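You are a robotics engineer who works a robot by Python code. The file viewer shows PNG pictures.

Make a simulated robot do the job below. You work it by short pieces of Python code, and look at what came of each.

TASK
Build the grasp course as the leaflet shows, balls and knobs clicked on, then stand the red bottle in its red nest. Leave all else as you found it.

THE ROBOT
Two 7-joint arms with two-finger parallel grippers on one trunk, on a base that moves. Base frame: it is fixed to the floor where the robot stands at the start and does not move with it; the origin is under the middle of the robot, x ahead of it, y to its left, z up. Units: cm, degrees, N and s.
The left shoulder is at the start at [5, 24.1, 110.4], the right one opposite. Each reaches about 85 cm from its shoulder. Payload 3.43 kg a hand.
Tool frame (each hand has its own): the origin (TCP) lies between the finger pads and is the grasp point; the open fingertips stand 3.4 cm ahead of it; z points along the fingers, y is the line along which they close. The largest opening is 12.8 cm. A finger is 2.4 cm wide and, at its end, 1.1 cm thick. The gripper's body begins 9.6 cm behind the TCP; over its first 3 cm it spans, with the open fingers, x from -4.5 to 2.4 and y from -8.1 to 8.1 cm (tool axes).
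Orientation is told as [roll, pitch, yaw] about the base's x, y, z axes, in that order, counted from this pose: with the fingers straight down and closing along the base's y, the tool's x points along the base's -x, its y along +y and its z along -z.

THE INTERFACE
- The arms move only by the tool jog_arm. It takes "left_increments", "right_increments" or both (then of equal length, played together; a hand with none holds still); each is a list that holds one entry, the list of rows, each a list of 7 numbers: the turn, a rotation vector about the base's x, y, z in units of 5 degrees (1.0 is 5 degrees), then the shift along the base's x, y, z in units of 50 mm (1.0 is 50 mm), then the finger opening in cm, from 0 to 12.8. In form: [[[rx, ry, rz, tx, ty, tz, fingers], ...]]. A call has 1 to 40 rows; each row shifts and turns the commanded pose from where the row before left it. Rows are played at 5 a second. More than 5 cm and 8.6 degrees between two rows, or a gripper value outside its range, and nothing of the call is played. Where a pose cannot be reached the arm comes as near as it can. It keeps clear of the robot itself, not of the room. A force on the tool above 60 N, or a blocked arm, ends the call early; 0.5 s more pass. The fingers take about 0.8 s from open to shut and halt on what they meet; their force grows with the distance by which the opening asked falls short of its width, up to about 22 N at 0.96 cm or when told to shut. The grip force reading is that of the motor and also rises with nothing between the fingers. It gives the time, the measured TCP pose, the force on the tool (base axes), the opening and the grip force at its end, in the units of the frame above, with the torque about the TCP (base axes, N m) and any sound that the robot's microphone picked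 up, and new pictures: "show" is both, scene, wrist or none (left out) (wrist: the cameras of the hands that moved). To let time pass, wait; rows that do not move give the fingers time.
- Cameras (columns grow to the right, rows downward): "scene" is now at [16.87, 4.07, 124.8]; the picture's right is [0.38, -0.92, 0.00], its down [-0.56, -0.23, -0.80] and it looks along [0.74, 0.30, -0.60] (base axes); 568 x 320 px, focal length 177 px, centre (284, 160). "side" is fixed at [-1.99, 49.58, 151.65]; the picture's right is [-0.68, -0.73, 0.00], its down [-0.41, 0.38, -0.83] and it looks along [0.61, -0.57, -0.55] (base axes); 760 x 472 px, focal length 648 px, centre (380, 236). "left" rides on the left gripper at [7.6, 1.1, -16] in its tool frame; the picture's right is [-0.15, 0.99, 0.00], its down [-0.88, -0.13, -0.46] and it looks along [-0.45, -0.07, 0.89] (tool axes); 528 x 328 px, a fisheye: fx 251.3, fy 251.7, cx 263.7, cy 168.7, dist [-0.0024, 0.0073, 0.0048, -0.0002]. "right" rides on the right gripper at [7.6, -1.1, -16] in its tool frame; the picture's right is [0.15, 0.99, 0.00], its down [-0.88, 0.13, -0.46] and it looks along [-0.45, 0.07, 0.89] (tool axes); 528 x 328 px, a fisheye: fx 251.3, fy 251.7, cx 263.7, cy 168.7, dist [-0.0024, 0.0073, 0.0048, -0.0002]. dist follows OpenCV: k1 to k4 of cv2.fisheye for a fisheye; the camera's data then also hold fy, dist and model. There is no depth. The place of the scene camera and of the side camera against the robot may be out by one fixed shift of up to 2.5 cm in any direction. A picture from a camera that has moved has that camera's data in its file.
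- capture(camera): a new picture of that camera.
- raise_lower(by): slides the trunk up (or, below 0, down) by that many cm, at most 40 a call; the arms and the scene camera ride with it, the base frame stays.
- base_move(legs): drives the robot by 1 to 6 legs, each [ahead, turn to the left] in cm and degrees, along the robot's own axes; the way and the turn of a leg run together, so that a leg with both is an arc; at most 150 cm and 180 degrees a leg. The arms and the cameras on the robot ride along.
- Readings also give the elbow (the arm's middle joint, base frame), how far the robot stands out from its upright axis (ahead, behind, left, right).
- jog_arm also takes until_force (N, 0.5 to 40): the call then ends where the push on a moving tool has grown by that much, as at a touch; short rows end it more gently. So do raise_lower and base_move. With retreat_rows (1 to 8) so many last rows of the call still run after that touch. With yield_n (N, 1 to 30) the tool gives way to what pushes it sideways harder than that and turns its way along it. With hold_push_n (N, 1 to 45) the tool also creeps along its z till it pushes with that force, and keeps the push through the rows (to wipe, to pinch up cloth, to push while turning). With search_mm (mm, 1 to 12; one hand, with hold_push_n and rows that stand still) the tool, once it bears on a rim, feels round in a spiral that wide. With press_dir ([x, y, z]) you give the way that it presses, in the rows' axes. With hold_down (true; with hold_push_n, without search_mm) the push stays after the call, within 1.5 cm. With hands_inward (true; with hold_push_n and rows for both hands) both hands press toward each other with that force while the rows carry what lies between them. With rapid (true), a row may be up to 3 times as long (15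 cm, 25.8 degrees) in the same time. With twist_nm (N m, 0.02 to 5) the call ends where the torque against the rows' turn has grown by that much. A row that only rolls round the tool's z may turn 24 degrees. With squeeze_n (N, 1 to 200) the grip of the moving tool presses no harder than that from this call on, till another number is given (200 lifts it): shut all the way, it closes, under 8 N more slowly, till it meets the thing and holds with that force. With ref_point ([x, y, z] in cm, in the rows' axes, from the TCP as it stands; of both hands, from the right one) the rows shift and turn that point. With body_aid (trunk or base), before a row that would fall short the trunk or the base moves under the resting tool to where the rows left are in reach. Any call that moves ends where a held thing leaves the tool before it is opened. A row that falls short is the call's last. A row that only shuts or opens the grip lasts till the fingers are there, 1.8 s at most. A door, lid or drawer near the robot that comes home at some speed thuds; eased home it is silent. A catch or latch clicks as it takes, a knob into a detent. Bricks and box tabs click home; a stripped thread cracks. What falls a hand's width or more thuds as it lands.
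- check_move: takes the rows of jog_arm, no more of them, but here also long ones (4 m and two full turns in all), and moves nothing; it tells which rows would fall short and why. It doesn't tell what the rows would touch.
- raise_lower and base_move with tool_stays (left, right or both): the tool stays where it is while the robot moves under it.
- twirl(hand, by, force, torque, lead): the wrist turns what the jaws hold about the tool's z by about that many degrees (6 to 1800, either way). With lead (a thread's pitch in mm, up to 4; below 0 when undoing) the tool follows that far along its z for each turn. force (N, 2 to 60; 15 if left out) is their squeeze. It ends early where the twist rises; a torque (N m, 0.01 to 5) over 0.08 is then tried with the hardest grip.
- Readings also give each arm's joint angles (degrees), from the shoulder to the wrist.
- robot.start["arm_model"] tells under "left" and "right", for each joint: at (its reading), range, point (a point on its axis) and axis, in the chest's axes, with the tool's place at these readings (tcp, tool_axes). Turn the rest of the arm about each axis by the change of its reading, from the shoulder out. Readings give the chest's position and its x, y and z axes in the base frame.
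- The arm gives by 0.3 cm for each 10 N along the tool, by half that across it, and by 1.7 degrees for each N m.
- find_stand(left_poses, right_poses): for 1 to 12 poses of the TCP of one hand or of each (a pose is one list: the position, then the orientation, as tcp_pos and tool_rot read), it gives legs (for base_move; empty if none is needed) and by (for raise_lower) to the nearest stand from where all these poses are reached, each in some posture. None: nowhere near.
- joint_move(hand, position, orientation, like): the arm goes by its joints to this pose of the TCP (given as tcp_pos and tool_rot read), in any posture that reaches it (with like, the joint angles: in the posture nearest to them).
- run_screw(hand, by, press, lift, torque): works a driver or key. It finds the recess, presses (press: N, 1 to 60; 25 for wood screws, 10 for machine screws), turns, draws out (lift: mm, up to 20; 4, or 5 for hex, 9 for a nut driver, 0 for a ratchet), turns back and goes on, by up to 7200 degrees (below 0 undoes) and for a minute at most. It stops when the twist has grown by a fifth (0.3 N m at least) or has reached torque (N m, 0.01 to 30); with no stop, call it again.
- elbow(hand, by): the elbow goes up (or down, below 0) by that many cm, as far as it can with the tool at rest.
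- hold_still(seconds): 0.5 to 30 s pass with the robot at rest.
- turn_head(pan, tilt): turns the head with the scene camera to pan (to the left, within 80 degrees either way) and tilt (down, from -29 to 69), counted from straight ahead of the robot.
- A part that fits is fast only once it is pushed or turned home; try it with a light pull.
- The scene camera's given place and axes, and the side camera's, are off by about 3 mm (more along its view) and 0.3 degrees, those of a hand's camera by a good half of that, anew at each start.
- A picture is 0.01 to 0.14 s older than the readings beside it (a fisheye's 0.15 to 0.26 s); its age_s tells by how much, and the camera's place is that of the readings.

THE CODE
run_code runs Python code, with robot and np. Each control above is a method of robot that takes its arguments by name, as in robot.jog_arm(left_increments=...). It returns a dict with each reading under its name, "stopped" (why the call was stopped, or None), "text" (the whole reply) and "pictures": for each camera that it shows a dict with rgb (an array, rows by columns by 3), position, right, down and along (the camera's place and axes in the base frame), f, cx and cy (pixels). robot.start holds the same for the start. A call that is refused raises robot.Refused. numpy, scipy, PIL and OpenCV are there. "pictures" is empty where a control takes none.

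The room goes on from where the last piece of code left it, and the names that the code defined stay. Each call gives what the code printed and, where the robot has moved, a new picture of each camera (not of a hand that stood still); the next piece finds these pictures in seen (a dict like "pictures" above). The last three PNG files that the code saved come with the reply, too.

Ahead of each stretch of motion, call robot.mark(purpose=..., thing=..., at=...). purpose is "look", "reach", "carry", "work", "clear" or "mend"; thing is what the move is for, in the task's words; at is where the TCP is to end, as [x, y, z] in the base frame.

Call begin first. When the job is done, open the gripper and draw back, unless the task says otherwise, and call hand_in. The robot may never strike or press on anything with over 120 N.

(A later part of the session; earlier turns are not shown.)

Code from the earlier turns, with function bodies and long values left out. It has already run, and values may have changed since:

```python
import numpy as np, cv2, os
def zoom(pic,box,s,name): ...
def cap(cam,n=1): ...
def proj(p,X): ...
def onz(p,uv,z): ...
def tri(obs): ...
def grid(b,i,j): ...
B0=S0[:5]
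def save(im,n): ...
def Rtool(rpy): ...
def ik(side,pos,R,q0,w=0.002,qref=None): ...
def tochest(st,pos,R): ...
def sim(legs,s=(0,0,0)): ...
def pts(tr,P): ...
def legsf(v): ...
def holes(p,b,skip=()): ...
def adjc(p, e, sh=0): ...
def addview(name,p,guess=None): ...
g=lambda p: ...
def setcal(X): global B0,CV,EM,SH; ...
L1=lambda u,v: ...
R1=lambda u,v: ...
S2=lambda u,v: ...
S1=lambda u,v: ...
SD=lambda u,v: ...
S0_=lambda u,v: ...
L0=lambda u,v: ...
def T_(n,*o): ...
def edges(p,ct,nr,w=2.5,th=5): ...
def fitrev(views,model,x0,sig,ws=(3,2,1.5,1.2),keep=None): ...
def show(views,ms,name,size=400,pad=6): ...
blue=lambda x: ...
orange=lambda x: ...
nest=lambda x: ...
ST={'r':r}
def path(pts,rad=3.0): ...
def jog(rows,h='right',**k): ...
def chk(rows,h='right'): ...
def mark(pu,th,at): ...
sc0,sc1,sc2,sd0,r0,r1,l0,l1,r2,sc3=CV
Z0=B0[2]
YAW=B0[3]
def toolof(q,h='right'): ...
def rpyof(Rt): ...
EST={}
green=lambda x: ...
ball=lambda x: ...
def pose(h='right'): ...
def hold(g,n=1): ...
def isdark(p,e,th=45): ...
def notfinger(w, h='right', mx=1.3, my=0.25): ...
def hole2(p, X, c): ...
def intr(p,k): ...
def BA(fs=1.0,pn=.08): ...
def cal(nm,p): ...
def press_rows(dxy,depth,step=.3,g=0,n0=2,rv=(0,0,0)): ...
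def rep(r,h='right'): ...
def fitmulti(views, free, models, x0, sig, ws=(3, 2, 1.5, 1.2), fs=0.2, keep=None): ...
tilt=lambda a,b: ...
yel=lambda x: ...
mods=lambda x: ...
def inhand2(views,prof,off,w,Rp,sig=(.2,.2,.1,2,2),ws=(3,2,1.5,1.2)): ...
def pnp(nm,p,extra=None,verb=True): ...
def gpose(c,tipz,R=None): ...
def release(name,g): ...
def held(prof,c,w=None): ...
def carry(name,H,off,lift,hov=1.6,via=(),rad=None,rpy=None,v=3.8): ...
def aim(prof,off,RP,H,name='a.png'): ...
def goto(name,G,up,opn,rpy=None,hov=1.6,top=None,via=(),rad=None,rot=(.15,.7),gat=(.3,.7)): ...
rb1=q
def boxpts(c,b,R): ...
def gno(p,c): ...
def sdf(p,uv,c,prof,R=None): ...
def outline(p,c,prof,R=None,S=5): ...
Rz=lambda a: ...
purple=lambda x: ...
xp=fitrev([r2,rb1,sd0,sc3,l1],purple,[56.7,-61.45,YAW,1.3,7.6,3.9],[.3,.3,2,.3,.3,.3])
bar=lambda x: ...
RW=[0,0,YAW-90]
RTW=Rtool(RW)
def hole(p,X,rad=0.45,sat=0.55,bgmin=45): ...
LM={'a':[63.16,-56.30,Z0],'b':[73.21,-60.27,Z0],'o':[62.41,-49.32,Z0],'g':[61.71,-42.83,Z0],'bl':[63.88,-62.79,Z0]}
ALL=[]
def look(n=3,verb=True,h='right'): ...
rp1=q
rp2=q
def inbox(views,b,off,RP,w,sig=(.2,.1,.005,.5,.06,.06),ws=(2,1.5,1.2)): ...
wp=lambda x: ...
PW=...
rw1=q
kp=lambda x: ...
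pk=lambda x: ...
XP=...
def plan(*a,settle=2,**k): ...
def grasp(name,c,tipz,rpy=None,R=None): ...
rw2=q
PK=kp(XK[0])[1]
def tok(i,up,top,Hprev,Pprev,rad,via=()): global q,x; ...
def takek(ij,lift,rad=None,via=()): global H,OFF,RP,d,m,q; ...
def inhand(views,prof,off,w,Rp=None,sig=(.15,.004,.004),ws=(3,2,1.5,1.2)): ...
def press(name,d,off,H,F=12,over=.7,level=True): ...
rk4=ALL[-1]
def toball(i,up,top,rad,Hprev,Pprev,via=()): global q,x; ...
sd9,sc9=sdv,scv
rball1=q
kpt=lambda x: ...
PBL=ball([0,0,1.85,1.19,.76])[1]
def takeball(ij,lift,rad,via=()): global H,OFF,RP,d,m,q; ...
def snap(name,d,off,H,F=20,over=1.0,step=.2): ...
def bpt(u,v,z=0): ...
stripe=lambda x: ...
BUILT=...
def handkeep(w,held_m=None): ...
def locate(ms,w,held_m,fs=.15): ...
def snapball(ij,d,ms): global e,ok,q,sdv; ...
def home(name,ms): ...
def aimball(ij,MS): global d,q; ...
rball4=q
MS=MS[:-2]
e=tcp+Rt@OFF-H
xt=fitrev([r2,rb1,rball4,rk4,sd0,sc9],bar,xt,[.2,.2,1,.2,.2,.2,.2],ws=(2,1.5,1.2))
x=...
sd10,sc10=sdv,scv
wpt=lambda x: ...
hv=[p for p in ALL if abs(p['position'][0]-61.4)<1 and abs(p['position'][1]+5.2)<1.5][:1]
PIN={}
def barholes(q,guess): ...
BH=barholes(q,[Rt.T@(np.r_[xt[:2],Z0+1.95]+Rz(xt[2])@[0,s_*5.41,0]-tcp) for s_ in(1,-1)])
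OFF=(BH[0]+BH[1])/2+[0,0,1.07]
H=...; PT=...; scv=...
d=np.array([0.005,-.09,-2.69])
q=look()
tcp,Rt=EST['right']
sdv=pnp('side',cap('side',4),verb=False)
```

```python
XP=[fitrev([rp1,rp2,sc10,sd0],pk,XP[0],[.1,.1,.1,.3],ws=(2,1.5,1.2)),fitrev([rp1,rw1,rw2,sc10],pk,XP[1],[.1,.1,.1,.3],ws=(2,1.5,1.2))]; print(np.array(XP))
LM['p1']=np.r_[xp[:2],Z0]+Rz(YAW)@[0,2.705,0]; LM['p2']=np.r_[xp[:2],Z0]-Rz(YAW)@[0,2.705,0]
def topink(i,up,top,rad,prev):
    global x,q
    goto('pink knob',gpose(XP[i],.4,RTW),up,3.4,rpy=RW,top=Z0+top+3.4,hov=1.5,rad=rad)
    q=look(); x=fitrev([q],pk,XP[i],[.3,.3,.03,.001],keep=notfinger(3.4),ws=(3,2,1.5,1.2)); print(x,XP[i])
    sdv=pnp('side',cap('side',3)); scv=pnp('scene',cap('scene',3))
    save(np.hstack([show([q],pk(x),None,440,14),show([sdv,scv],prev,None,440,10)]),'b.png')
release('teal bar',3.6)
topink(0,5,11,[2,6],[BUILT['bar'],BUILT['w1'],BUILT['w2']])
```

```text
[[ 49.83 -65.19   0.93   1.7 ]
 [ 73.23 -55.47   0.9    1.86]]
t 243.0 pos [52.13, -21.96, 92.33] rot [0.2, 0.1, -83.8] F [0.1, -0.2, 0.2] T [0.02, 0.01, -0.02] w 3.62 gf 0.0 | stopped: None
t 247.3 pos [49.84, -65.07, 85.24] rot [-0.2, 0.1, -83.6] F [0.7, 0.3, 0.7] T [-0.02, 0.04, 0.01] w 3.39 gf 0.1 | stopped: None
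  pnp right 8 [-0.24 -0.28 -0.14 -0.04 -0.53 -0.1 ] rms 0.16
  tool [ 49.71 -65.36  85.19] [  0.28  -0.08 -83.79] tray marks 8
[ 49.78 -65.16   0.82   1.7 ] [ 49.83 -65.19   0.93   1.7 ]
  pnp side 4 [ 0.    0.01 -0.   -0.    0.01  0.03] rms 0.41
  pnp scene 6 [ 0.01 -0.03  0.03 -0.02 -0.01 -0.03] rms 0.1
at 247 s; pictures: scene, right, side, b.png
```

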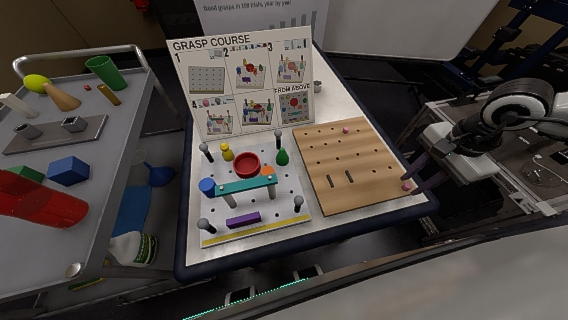

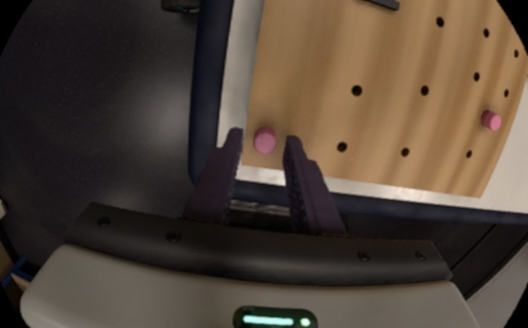

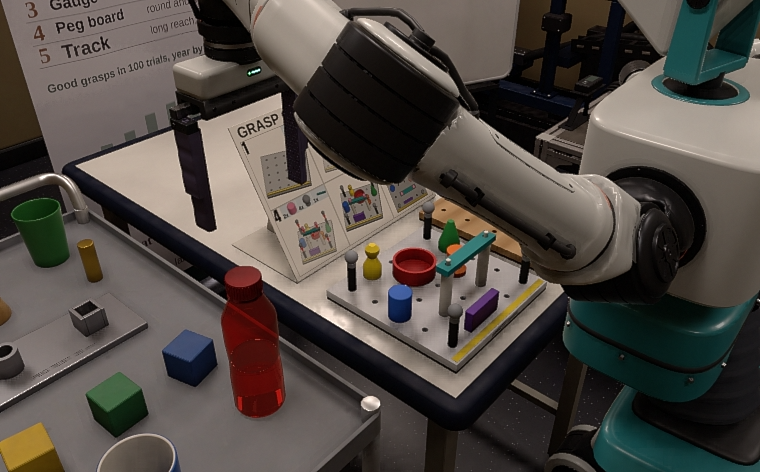

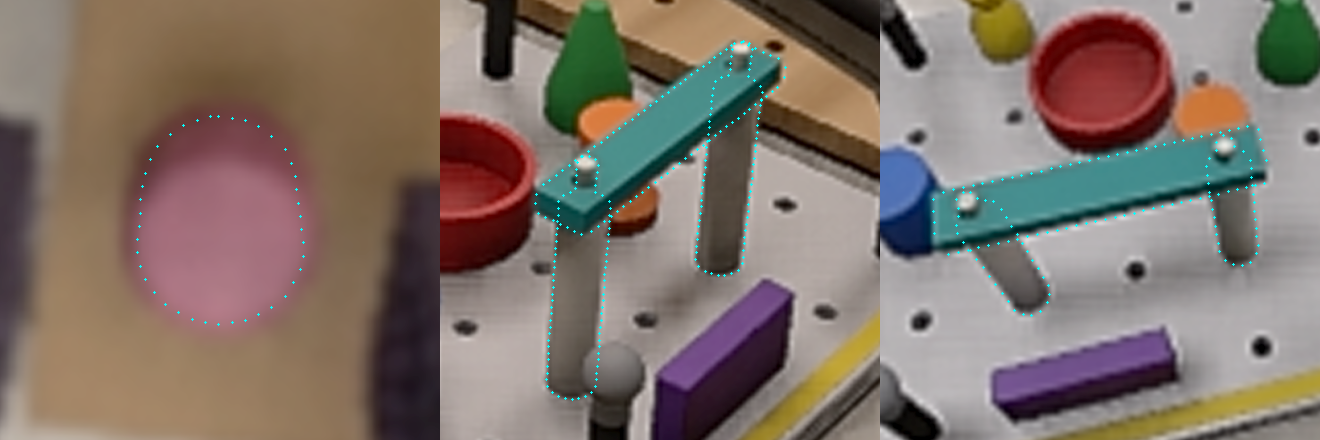

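```python
def pinkify(p):
    q=dict(p); f=p['rgb'].astype(float); c=np.clip(128+400*(f[...,0]+f[...,2]-2*f[...,1])/(f.sum(2)+30),0,255); q['rgb']=np.repeat(c[...,None],3,2); return q
for k in('p1','p2'):
    c=hole(q,LM[k]); print(k,onz(q,c,Z0)[0]-LM[k]); LM.pop(k)
q=look(); x=fitrev([pinkify(q)],pk,XP[0],[.3,.3,.1,.001],keep=notfinger(3.4),ws=(3,2,1.5,1.2)); print(x)
x4=fitrev([pinkify(p) for p in (q,rp1,sd0,sc10)],pk,x,[.3,.3,.1,.3],ws=(2,1.5,1.2)); print(x4)
im0=show([q],pk(x),None,450,10)
PPK=[(0,x[2]),(x4[3],x[2])]
grasp('pink knob',x,.4,RW,RTW)
q=look(); tcp,Rt=EST['right']; RP=Rt.T; OFF=Rt.T@(np.r_[x[:2],Z0]-tcp); print('expected',OFF)
OFF,m=inhand([pinkify(q)],PPK,OFF,1.9,Rp=RP,ws=(2,1.5,1.2)); save(np.hstack([im0,show([q],m,None,450,10)]),'a.png')
```

```text
p1 [ 0.01 -0.02  0.  ]
p2 [-0.01 -0.02  0.  ]
  pnp right 6 [-0.23 -0.32 -0.06 -0.05 -0.4  -0.04] rms 0.14
  tool [ 49.69 -65.4   85.27] [  0.15  -0.07 -83.73] tray marks 6
[ 49.78 -65.23   0.97   1.7 ]
[ 49.8  -65.26   0.97   1.65]
t 248.7 pos [49.96, -64.75, 83.87] rot [-0.2, 0.2, -83.6] F [-0.2, 0.5, -0.3] T [-0.02, -0.02, 0.0] w 1.93 gf 22.0 | stopped: None
  pnp right 5 [-0.25 -0.29 -0.02 -0.05 -0.28 -0.05] rms 0.12
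  tool [ 49.85 -65.25  83.88] [  0.08  -0.02 -83.74] tray marks 6
expected [ 0.03 -0.07  3.8 ]
  in tool [ 0.02 -0.06  3.8   0.  ] base [ 49.79 -65.24  80.08]
at 249 s; pictures: scene, right, side, a.png
```

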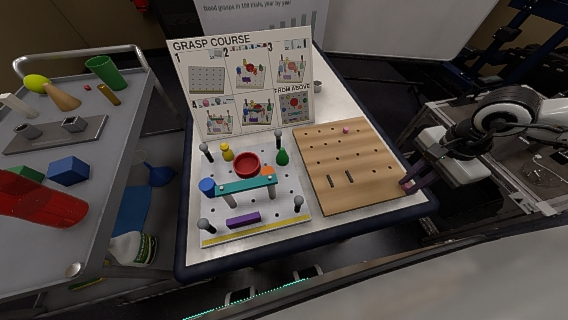

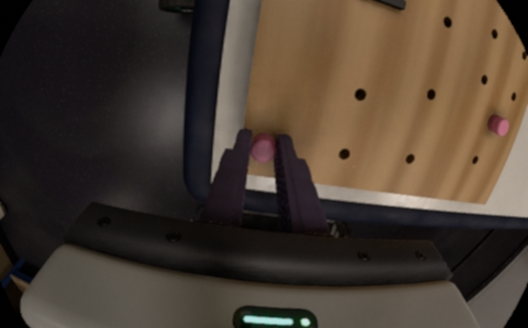

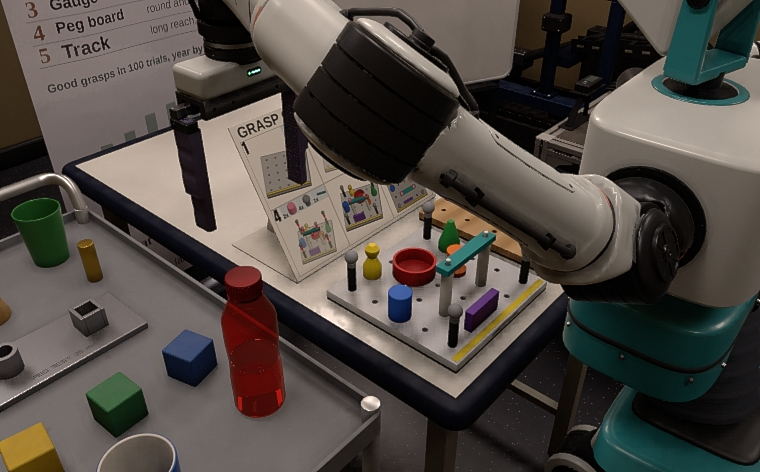

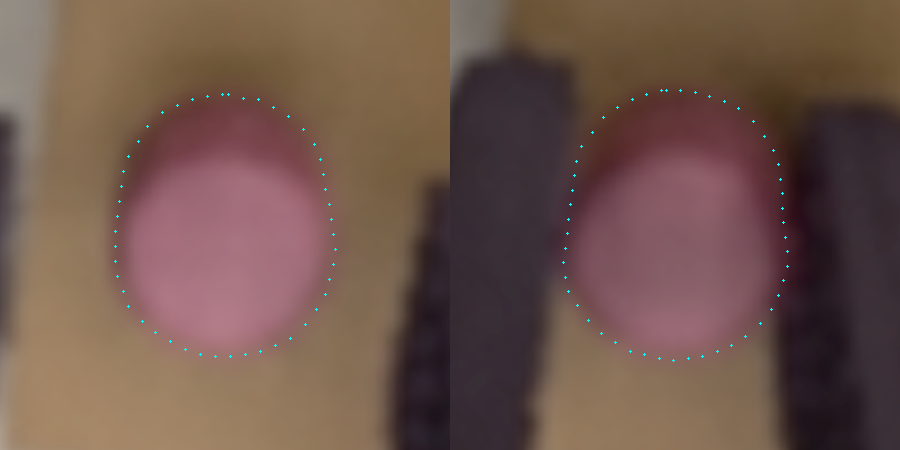

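```python
def aimpink(ij,MS):
    global d,q,OFF
    q=locate(MS,1.93,lambda tcp,Rt:(tcp+Rt@OFF,PPK),fs=.08); print('holes only',toolof(ALL[-1])[0])
    o2,mb=inhand([pinkify(q)],PPK,OFF,1.9,Rp=RP,ws=(2,1.5,1.2)); d=H-mb[0]; print('to go',d)
    sdv=pnp('side',cap('side',4),verb=False); scv=pnp('scene',cap('scene',3),verb=False)
    save(np.hstack([show([q],MS+[mb],None,600,8),show([sdv,scv],[mb,(grid(B0,*ij)+[0,0,10.09],[(0,.39),(1.01,.39)])],None,400,10)[:400].repeat(1,0) if False else show([sdv],[mb,(grid(B0,*ij)+[0,0,10.09],[(0,.39),(1.01,.39)])],None,600,10)]),'a.png')
H=grid(B0,3,1)+[0,0,10.09]; carry('pink knob',H,OFF,13.4,hov=1.6,rpy=RW,rad=[10,1.5])
MS=[BUILT[k] for k in('bar','blue','nest','purple','stripe')]
aimpink((3,1),MS)
```

```text
t 253.2 pos [51.59, -16.39, 95.6] rot [-0.4, 0.3, -83.6] F [-0.3, 0.0, -0.3] T [0.02, 0.0, 0.03] w 1.93 gf 21.9 | stopped: None
  located [-0.03  0.01  0.1 ] [ 51.56 -16.57  95.7 ]
holes only [ 51.59 -16.58  95.61]
  in tool [ 0.02 -0.06  3.8   0.04] base [ 51.47 -16.55  91.9 ]
to go [-0.07 -0.27 -1.74]
at 253 s; pictures: scene, right, side, a.png
```

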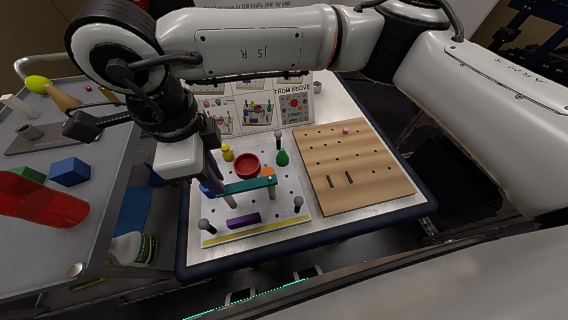

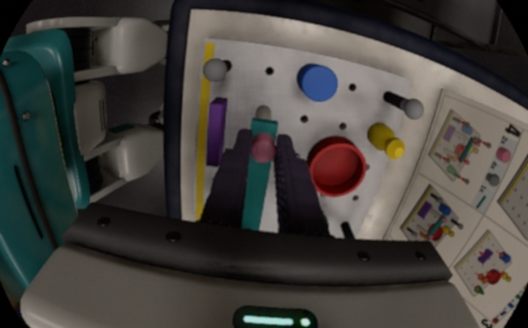

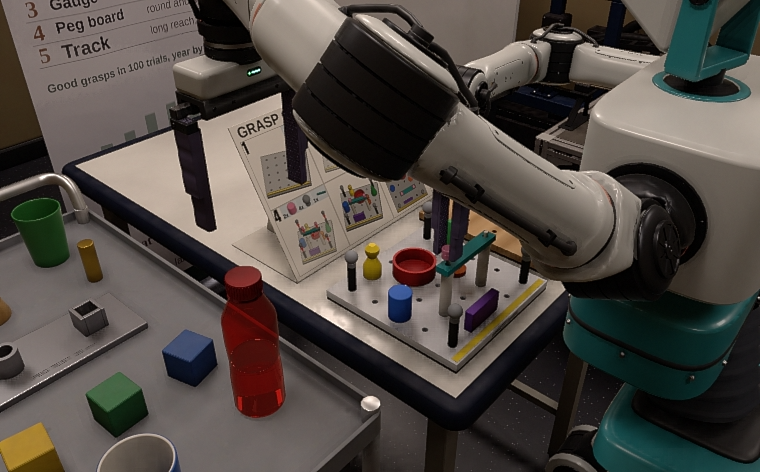

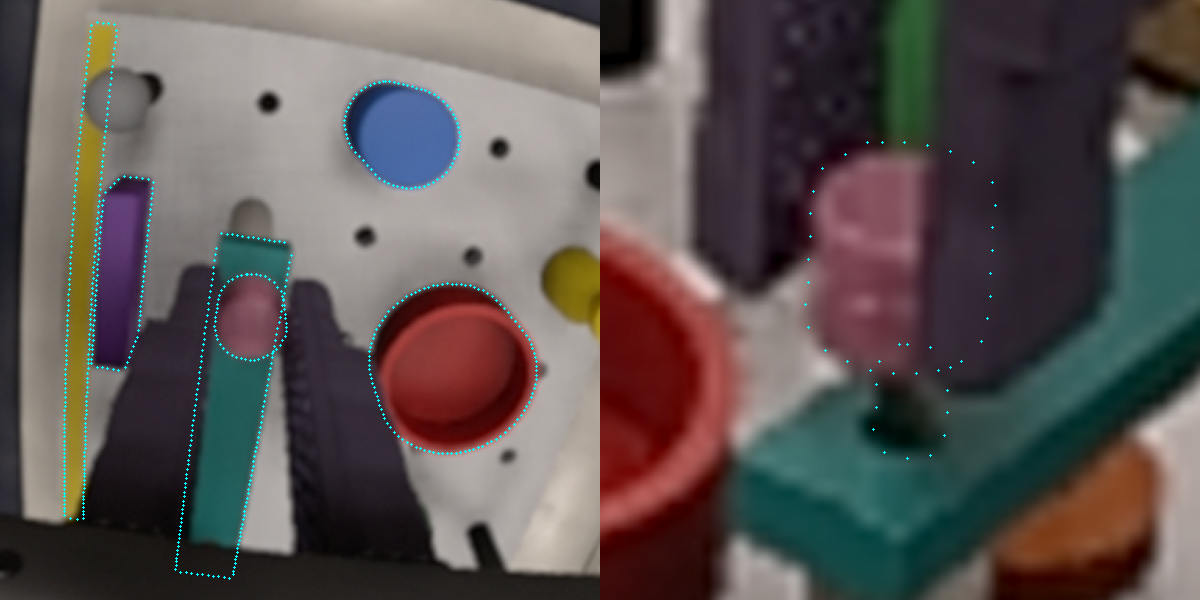

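```python
def snappink(ij,d,ms):
    global q,sdv,e,ok
    tcp,Rt=EST['right']; mark('work','pink knob',tcp+d); r=jog(press_rows(d[:2],-d[2]+1.4,step=.2),until_force=20); ok='heard' in r['text']
    hm=lambda tcp,Rt:(tcp+Rt@OFF,PPK)
    q=look(); tcp,Rt=EST['right']; e=tcp+Rt@OFF-H; print('  seat error',e)
    sdv=pnp('side',cap('side',4),verb=False); mm=[(H,PPK),(grid(B0,*ij),PW[:2])]; ims=[show([q,sdv],mm,None,600,8)]
    if ok and abs(e[2])<.2 and r['stopped']:
        mark('work','pink knob',tcp+[0,0,.3]); jog([[0,0,0,0,0,.16/5,0]]*2+hold(0,2),until_force=4)
        q=look(); sdv=pnp('side',cap('side',4),verb=False); ims.append(show([q,sdv],mm,None,600,8))
    save(np.vstack(ims),'a.png')
snappink((3,1),np.array([-.07,-.26,-1.68]),MS)
```

```text
t 257.1 pos [51.53, -16.61, 93.67] rot [-0.1, 0.5, -83.7] F [1.5, -1.5, 2.4] T [0.06, -0.11, 0.0] w 1.93 gf 21.8 | stopped: stopped in row 16 (right hand): the force on the tool changed by as much as was asked; the commanded pose now lies on the row's line, as far along as the tool got
   > heard: snap
  pnp right 4 [-0.13 -0.14 -0.13 -0.02  0.03  0.02] rms 0.54
  tool [ 51.58 -16.86  93.56] [ -0.11   0.25 -83.66] tray marks 0
  seat error [ 0.11 -0.02 -0.4 ]
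at 257 s; pictures: scene, right, side, a.png
```

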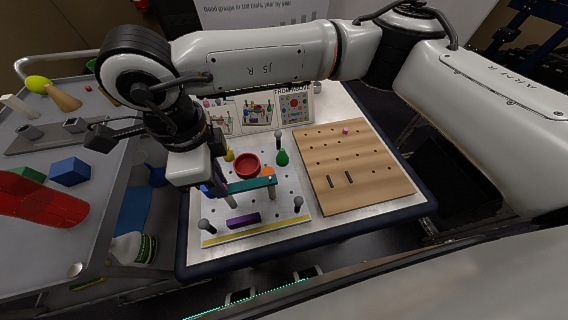

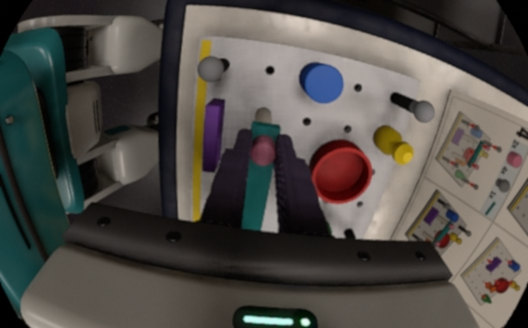

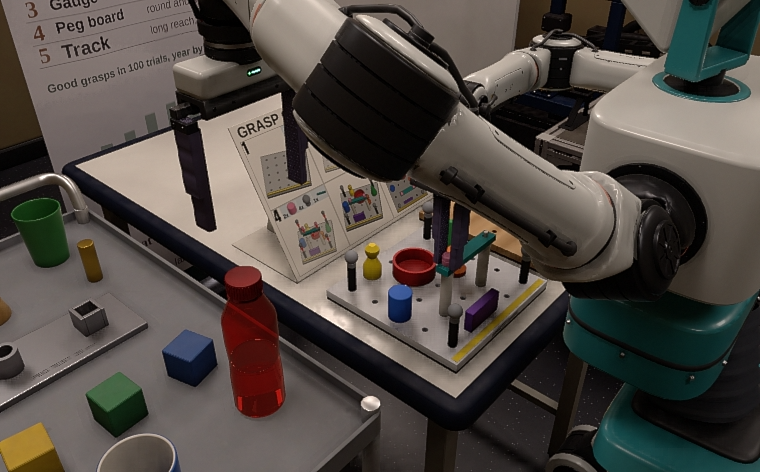

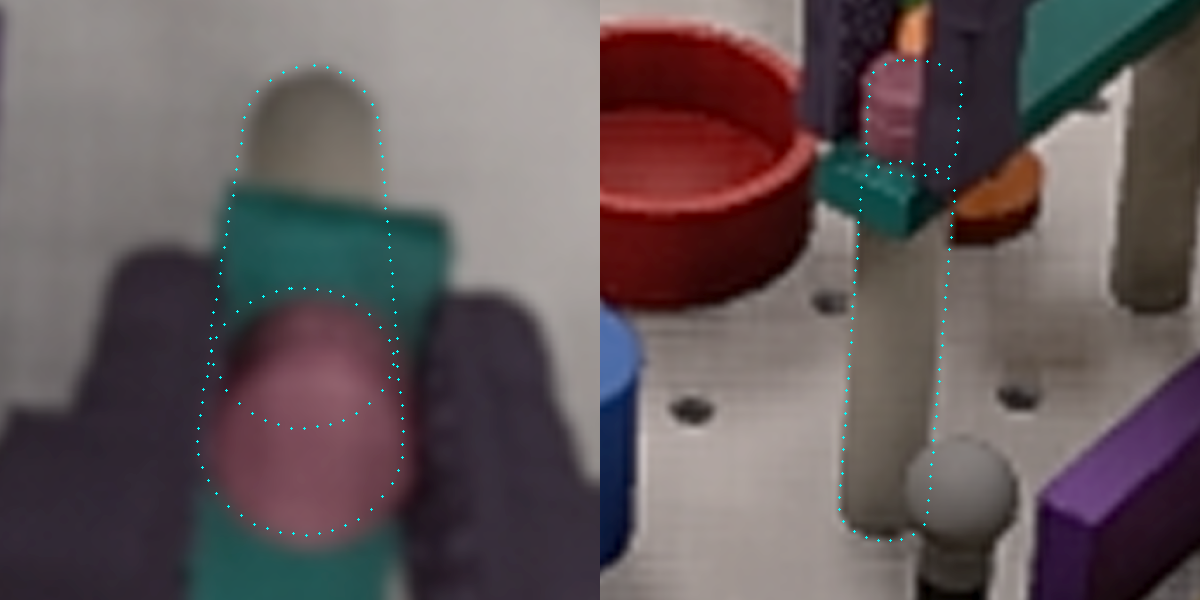

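```python
q=locate(MS,1.93,lambda tcp,Rt:(tcp+Rt@OFF,PPK),fs=.12)
o2,mb=inhand([pinkify(q)],PPK,OFF,1.9,Rp=RP,sig=(.004,.004,.4),ws=(3,2,1.5,1.2)); print('knob base above nominal',mb[0]-H)
sdv=pnp('side',cap('side',6),verb=False); scv=pnp('scene',cap('scene',4),verb=False)
xk=fitrev([pinkify(sdv)],lambda x:(H+x,PPK),[0.08,0,0],[.03,.03,.3],keep=notfinger(1.9),ws=(2,1.5,1.2)); print('side',xk)
zoom(sdv,(428,238,472,282),24,'a.png')
```

```text
located [-0.04  0.01  0.08] [ 51.55 -16.85  93.64]
  in tool [ 0.02 -0.06  3.22  0.02] base [ 51.48 -16.83  90.42]
knob base above nominal [ 0.08 -0.01  0.25]
side [0.09 0.   0.21]
at 257 s; pictures: a.png
```

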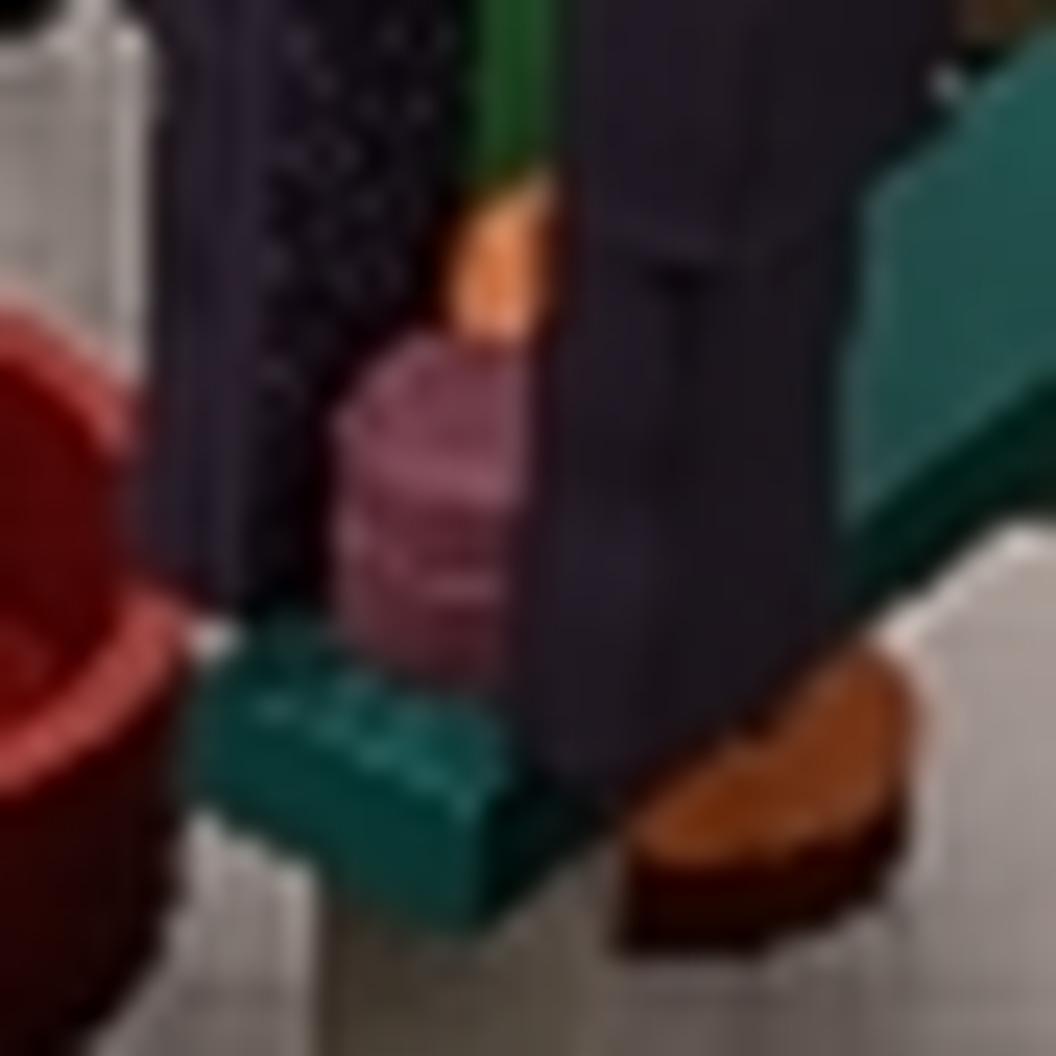

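```python
OFF=np.array([.02,-.06,3.22]); sda=sdv
mark('work','pink knob',EST['right'][0]+[0,0,.3]); jog([[0,0,0,-.03/5,0,.14/5,0]]*3+hold(0,2),until_force=4)
q=locate(MS[1:],1.93,lambda tcp,Rt:(tcp+Rt@OFF,PPK),fs=.12); sdv=pnp('side',cap('side',6),verb=False)
mm=[(H,PPK),(grid(B0,3,1),PW[:2])]
save(np.hstack([show([sda],mm,None,700,4),show([sdv],mm,None,700,4)]),'a.png')
```

```text
t 258.3 pos [51.5, -16.62, 93.96] rot [-0.1, 0.3, -83.7] F [1.0, -0.3, -1.1] T [0.05, -0.1, 0.03] w 1.93 gf 21.8 | stopped: None
  located [-0.02  0.01  0.09] [ 51.43 -16.89  94.01]
at 258 s; pictures: scene, right, side, a.png
```

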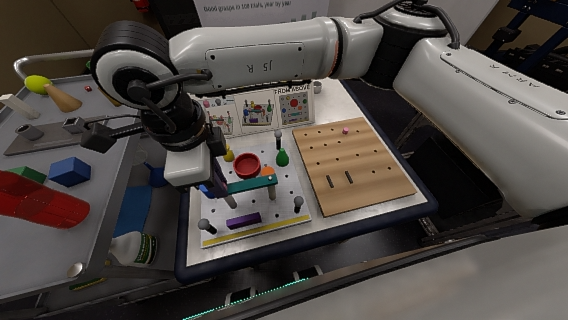

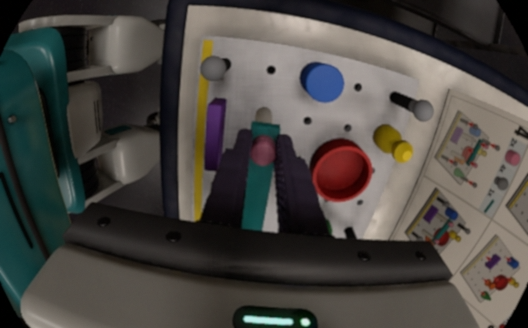

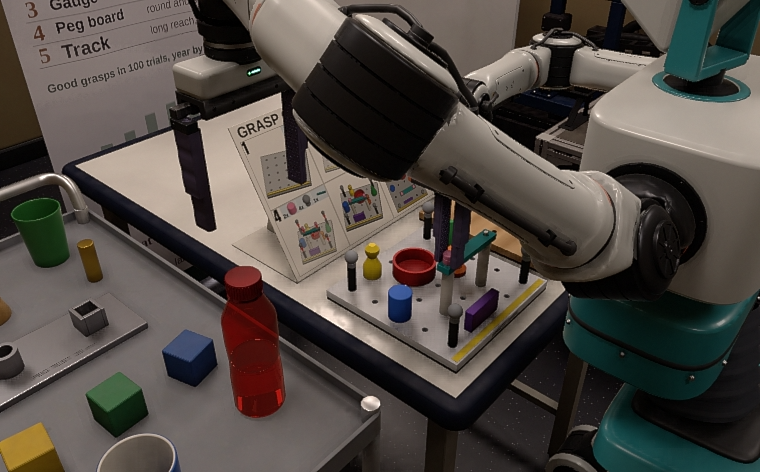

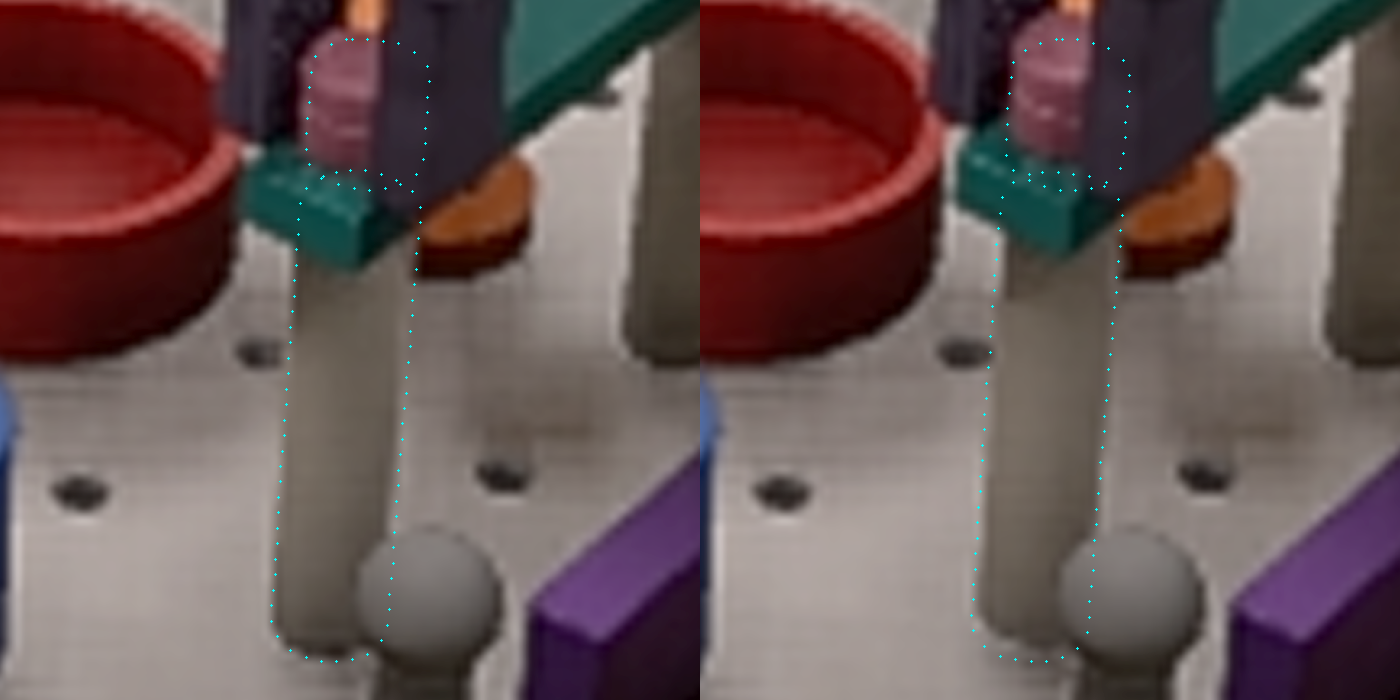

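```python
mark('work','pink knob',EST['right'][0]-[0,0,.35]); jog(press_rows([0,0.0],1.0,step=.2),until_force=8)
q=locate(MS,1.93,lambda tcp,Rt:(tcp+Rt@OFF,PPK),fs=.12); print(EST['right'][0])
if abs(EST['right'][0][2]-93.64)<.2:
    release('pink knob',3.4)
    XP[1][2:]=[.97,1.68]
    goto('second pink knob',gpose(XP[1],.6,RTW),4.2,3.4,rpy=RW,top=Z0+12+3.4,hov=1.5,rad=[1.6,6])
    q=look(); x=fitrev([pinkify(q)],pk,XP[1],[.3,.3,.03,.001],keep=notfinger(3.4),ws=(3,2,1.5,1.2)); print(x,XP[1])
    sdv=pnp('side',cap('side',5),verb=False); scv=pnp('scene',cap('scene',4),verb=False)
    xk=fitrev([pinkify(sdv),pinkify(scv)],lambda x:(H+x,PPK),[0.0,0,0.1],[.1,.1,.3],ws=(2,1.5,1.2)); print('knob 1 vs nominal',xk)
    save(np.hstack([show([q],pk(x),None,440,14),show([sdv,scv],[(H,PPK),BUILT['bar']],None,440,5)]),'b.png'); zoom(sdv,(428,225,505,285),16,'a.png')
```

```text
t 259.9 pos [51.48, -16.7, 93.71] rot [-0.2, 0.3, -83.7] F [0.3, 0.1, 1.2] T [0.0, -0.11, 0.03] w 1.93 gf 21.9 | stopped: stopped in row 5 (right hand): the force on the tool changed by as much as was asked; the commanded pose now lies on the row's line, as far along as the tool got
  located [-0.02  0.01  0.09] [ 51.48 -16.87  93.67]
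[ 51.48 -16.87  93.67]
t 260.6 pos [51.37, -16.61, 93.7] rot [-0.2, 0.3, -83.7] F [0.6, -0.2, 0.0] T [0.02, 0.03, 0.02] w 3.4 gf 0.1 | stopped: None
t 264.9 pos [73.21, -55.32, 85.47] rot [-0.2, 0.3, -83.7] F [-0.3, 0.9, -0.2] T [-0.03, 0.01, 0.01] w 3.4 gf 0.1 | stopped: None
  pnp right 8 [ 0.   -0.34  0.06 -0.02  0.   -0.09] rms 0.12
  tool [ 73.24 -55.69  85.45] [ -0.24   0.23 -83.74] tray marks 8
[ 73.3  -55.51   0.97   1.68] [ 73.23 -55.47   0.97   1.68]
knob 1 vs nominal [-0.04 -0.08  0.28]
at 265 s; pictures: scene, right, side, b.png, a.png
```

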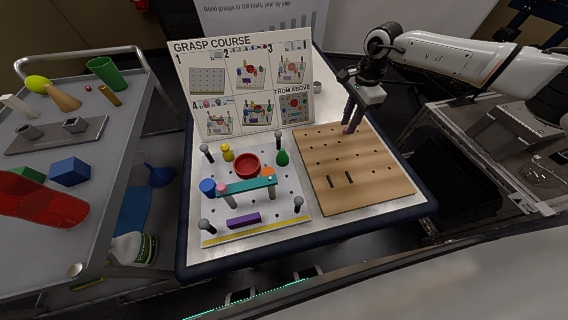

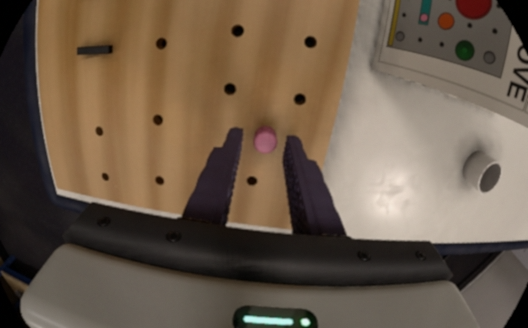

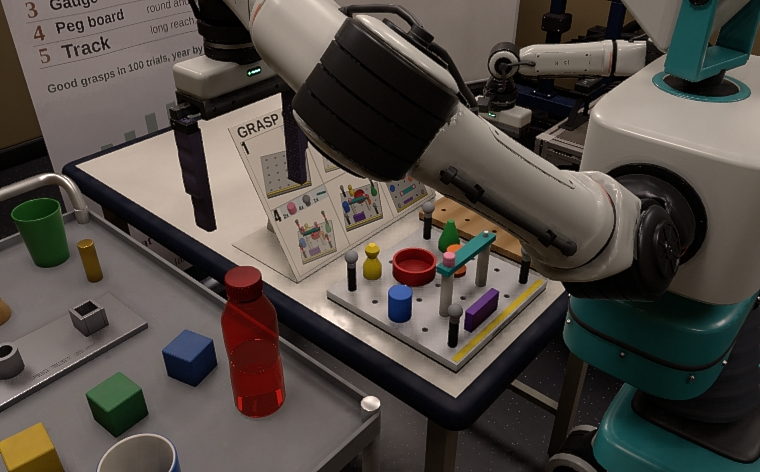

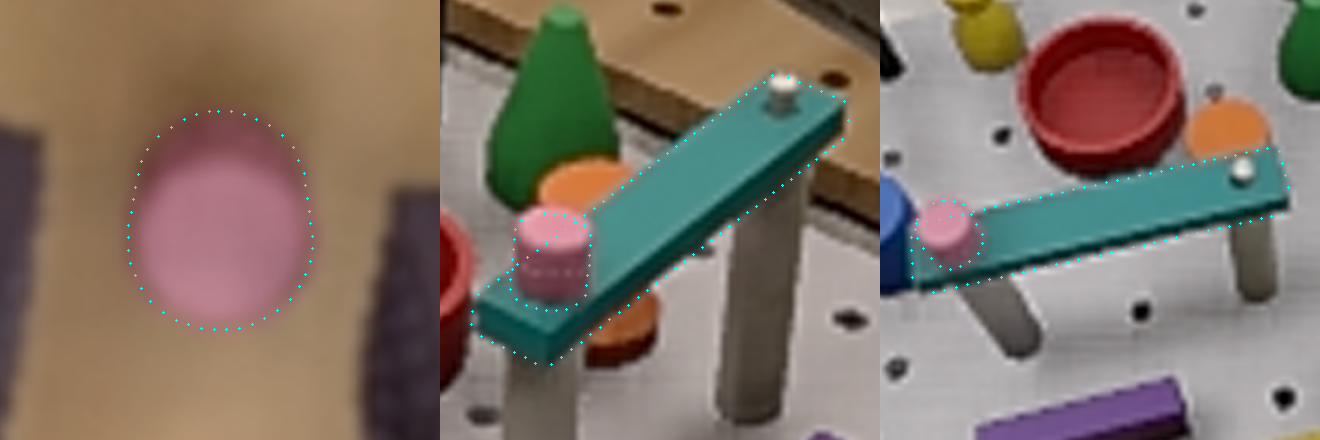

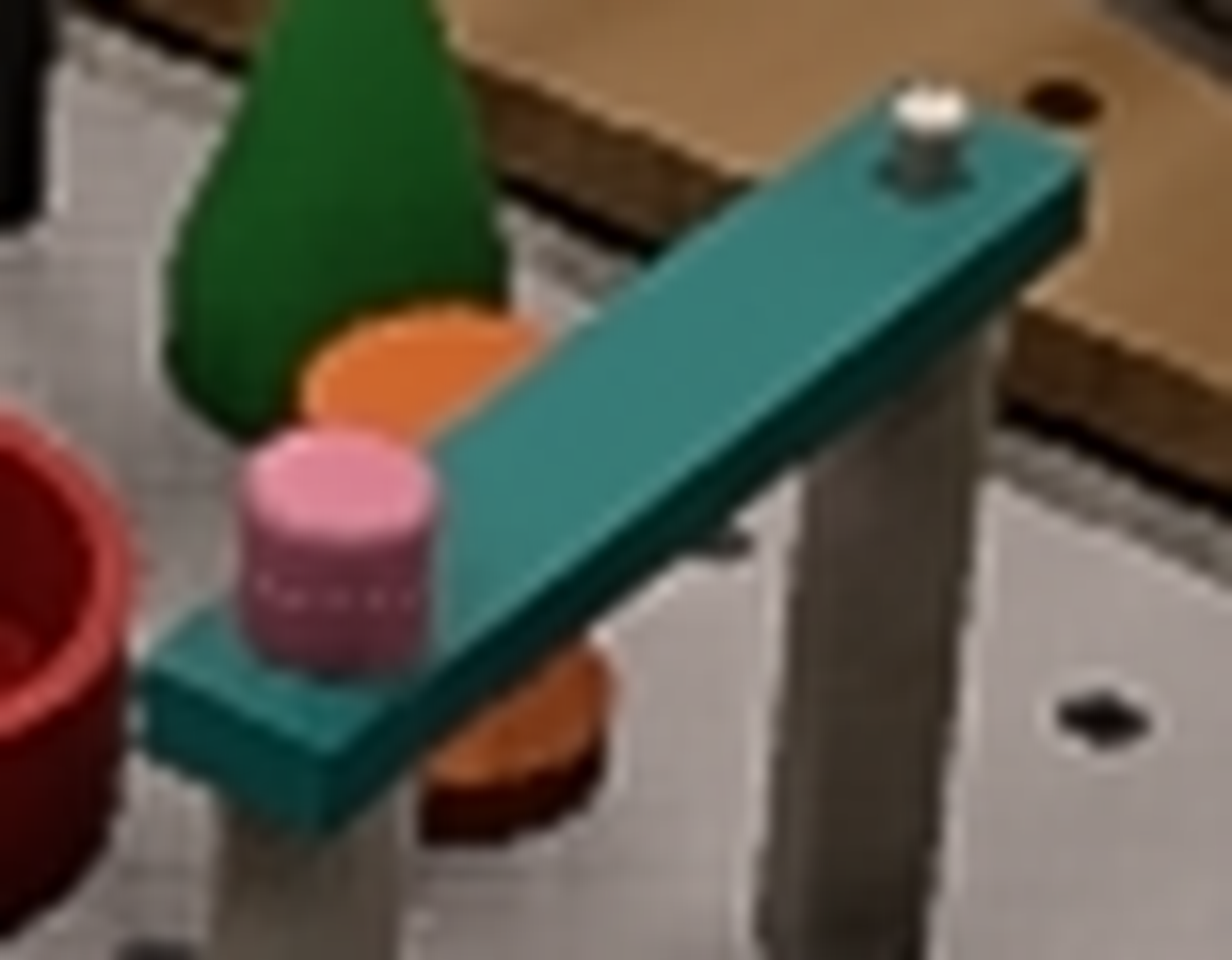

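```python
sd11,sc11=sdv,scv
pin=lambda x:(grid(B0,3,3)+[x[0],x[1],10.2],[(0,.39),(.9,.39)])
print('right pin top',tri([(sd11,(428+931/16-.5,225+108/16-.5))]+[(sc11,proj(sc11,grid(B0,3,3)+[0,0,11.1])[0])])[0]-grid(B0,3,3))
xk=fitrev([sd11,sc11],wpt,[*grid(B0,3,3)[:2],0,0,1,11.1],[.03,.03,1,1,.03,.05],ws=(1.2,1)); mm=wpt(xk); print('post fit tip offset',mm[0]+mm[2]@[0,0,11.1]-grid(B0,3,3))
grasp('second pink knob',x,.5,RW,RTW)
q=look(); tcp,Rt=EST['right']; RP=Rt.T; OFF=Rt.T@(np.r_[x[:2],Z0]-tcp); print('expected',OFF)
OFF,m=inhand([pinkify(q)],PPK,OFF,1.9,Rp=RP,ws=(2,1.5,1.2))
if 1.7<ST['r']['right_gripper_width']<2.2:
    H=grid(B0,3,3)+[0,0,10.3]; carry('second pink knob',H,OFF,13.4,hov=1.4,rpy=RW,rad=[10,1.5])
    MS=[BUILT[k] for k in('bar','blue','nest','purple','stripe')]
    aimpink((3,3),MS)
```

```text
right pin top [ 0.02  0.   11.07]
post fit tip offset [ 0.   -0.01 11.1 ]
t 266.3 pos [73.24, -55.14, 83.96] rot [0.1, -0.3, -83.7] F [0.8, 0.5, 0.4] T [-0.02, -0.01, -0.02] w 1.94 gf 22.0 | stopped: None
  pnp right 7 [ 0.01 -0.28  0.04  0.01  0.03 -0.09] rms 0.11
  tool [ 73.36 -55.49  83.97] [  0.1   -0.44 -83.77] tray marks 7
expected [ 0.02 -0.08  3.89]
  in tool [ 0.03 -0.06  3.89  0.  ] base [ 73.31 -55.5   80.07]
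t 270.0 pos [52.55, -27.26, 95.74] rot [-0.1, 0.1, -83.8] F [0.2, -0.7, 0.0] T [0.02, -0.02, 0.02] w 1.94 gf 21.7 | stopped: None
  located [ 0.01 -0.03 -0.06] [ 52.53 -27.54  95.68]
holes only [ 52.51 -27.51  95.74]
  in tool [ 0.08 -0.06  3.89  0.  ] base [ 52.45 -27.47  91.79]
to go [ 0.12 -0.12 -1.41]
at 270 s; pictures: scene, right, side, a.png
```

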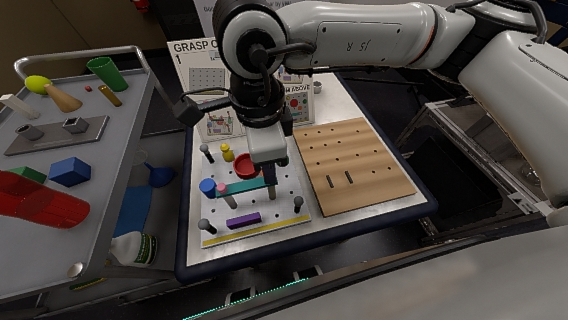

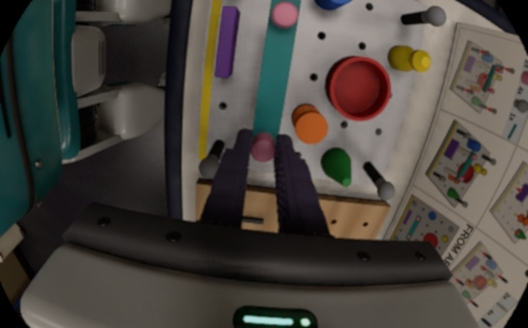

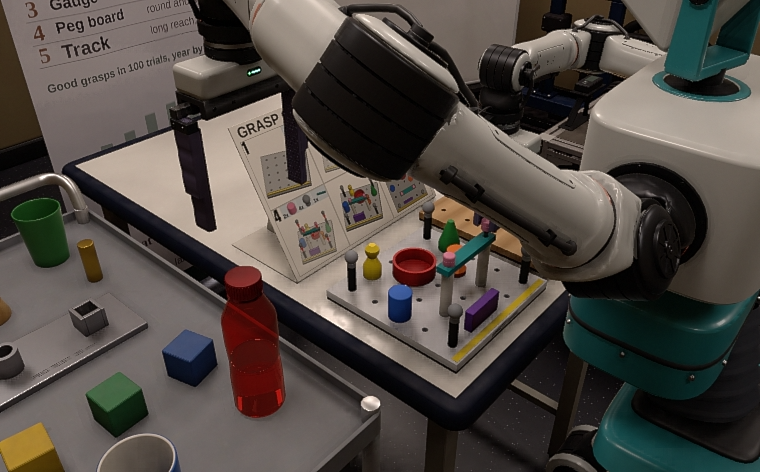

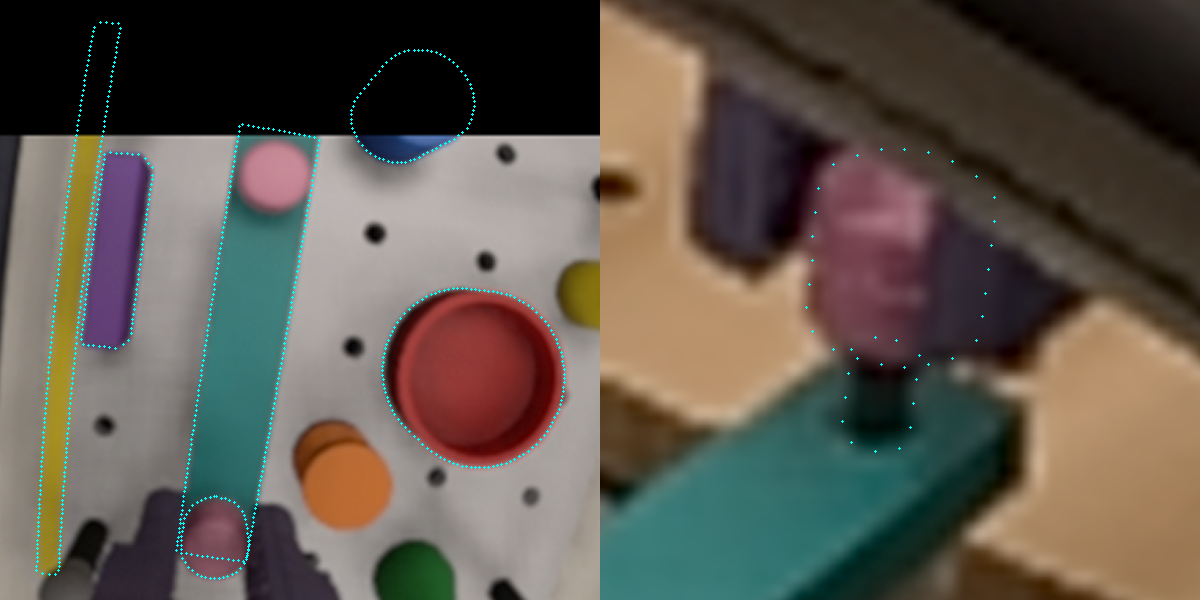

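```python
d=np.array([.11,-.10,-1.42]); tcp,Rt=EST['right']; mark('work','second pink knob',tcp+d)
r=jog(press_rows(d[:2],1.42+1.3,step=.2),until_force=16); ok='heard' in r['text']
hm=lambda tcp,Rt:(tcp+Rt@OFF,PPK)
q=locate(MS,1.93,hm,fs=.08); o2,mb=inhand([pinkify(q)],PPK,OFF,1.9,Rp=RP,sig=(.004,.004,.4),ws=(3,2,1.5,1.2)); print('knob base vs seat',mb[0]-H)
sda=pnp('side',cap('side',5),verb=False); mm=[(H,PPK),(grid(B0,3,3),PW[:2])]; ims=[show([sda],mm,None,700,4)]
if ok and r['stopped']:
    zs=EST['right'][0][2]
    mark('work','second pink knob',EST['right'][0]+[0,0,.3]); jog([[0,0,0,0,0,.14/5,0]]*3+hold(0,2),until_force=4)
    q=locate(MS[1:],1.93,hm,fs=.08); sdv=pnp('side',cap('side',5),verb=False); ims.append(show([sdv],mm,None,700,4))
save(np.hstack(ims),'a.png')
```

```text
t 273.6 pos [52.63, -27.2, 93.82] rot [-0.1, 0.1, -83.8] F [-0.2, 1.1, 0.5] T [0.02, -0.07, 0.0] w 1.94 gf 21.9 | stopped: stopped in row 14 (right hand): the force on the tool changed by as much as was asked; the commanded pose now lies on the row's line, as far along as the tool got
   > heard: snap
  located [ 0.01 -0.04 -0.05] [ 52.68 -27.48  93.73]
  in tool [ 0.03 -0.02  3.46 -0.02] base [ 52.65 -27.46  90.27]
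knob base vs seat [ 0.08  0.12 -0.1 ]
t 274.8 pos [52.68, -27.3, 94.07] rot [-0.1, 0.2, -83.8] F [0.2, 1.1, -1.4] T [0.02, -0.03, -0.01] w 1.94 gf 22.4 | stopped: None
  located [ 0.   -0.03 -0.04] [ 52.66 -27.56  94.05]
at 275 s; pictures: scene, right, side, a.png
```

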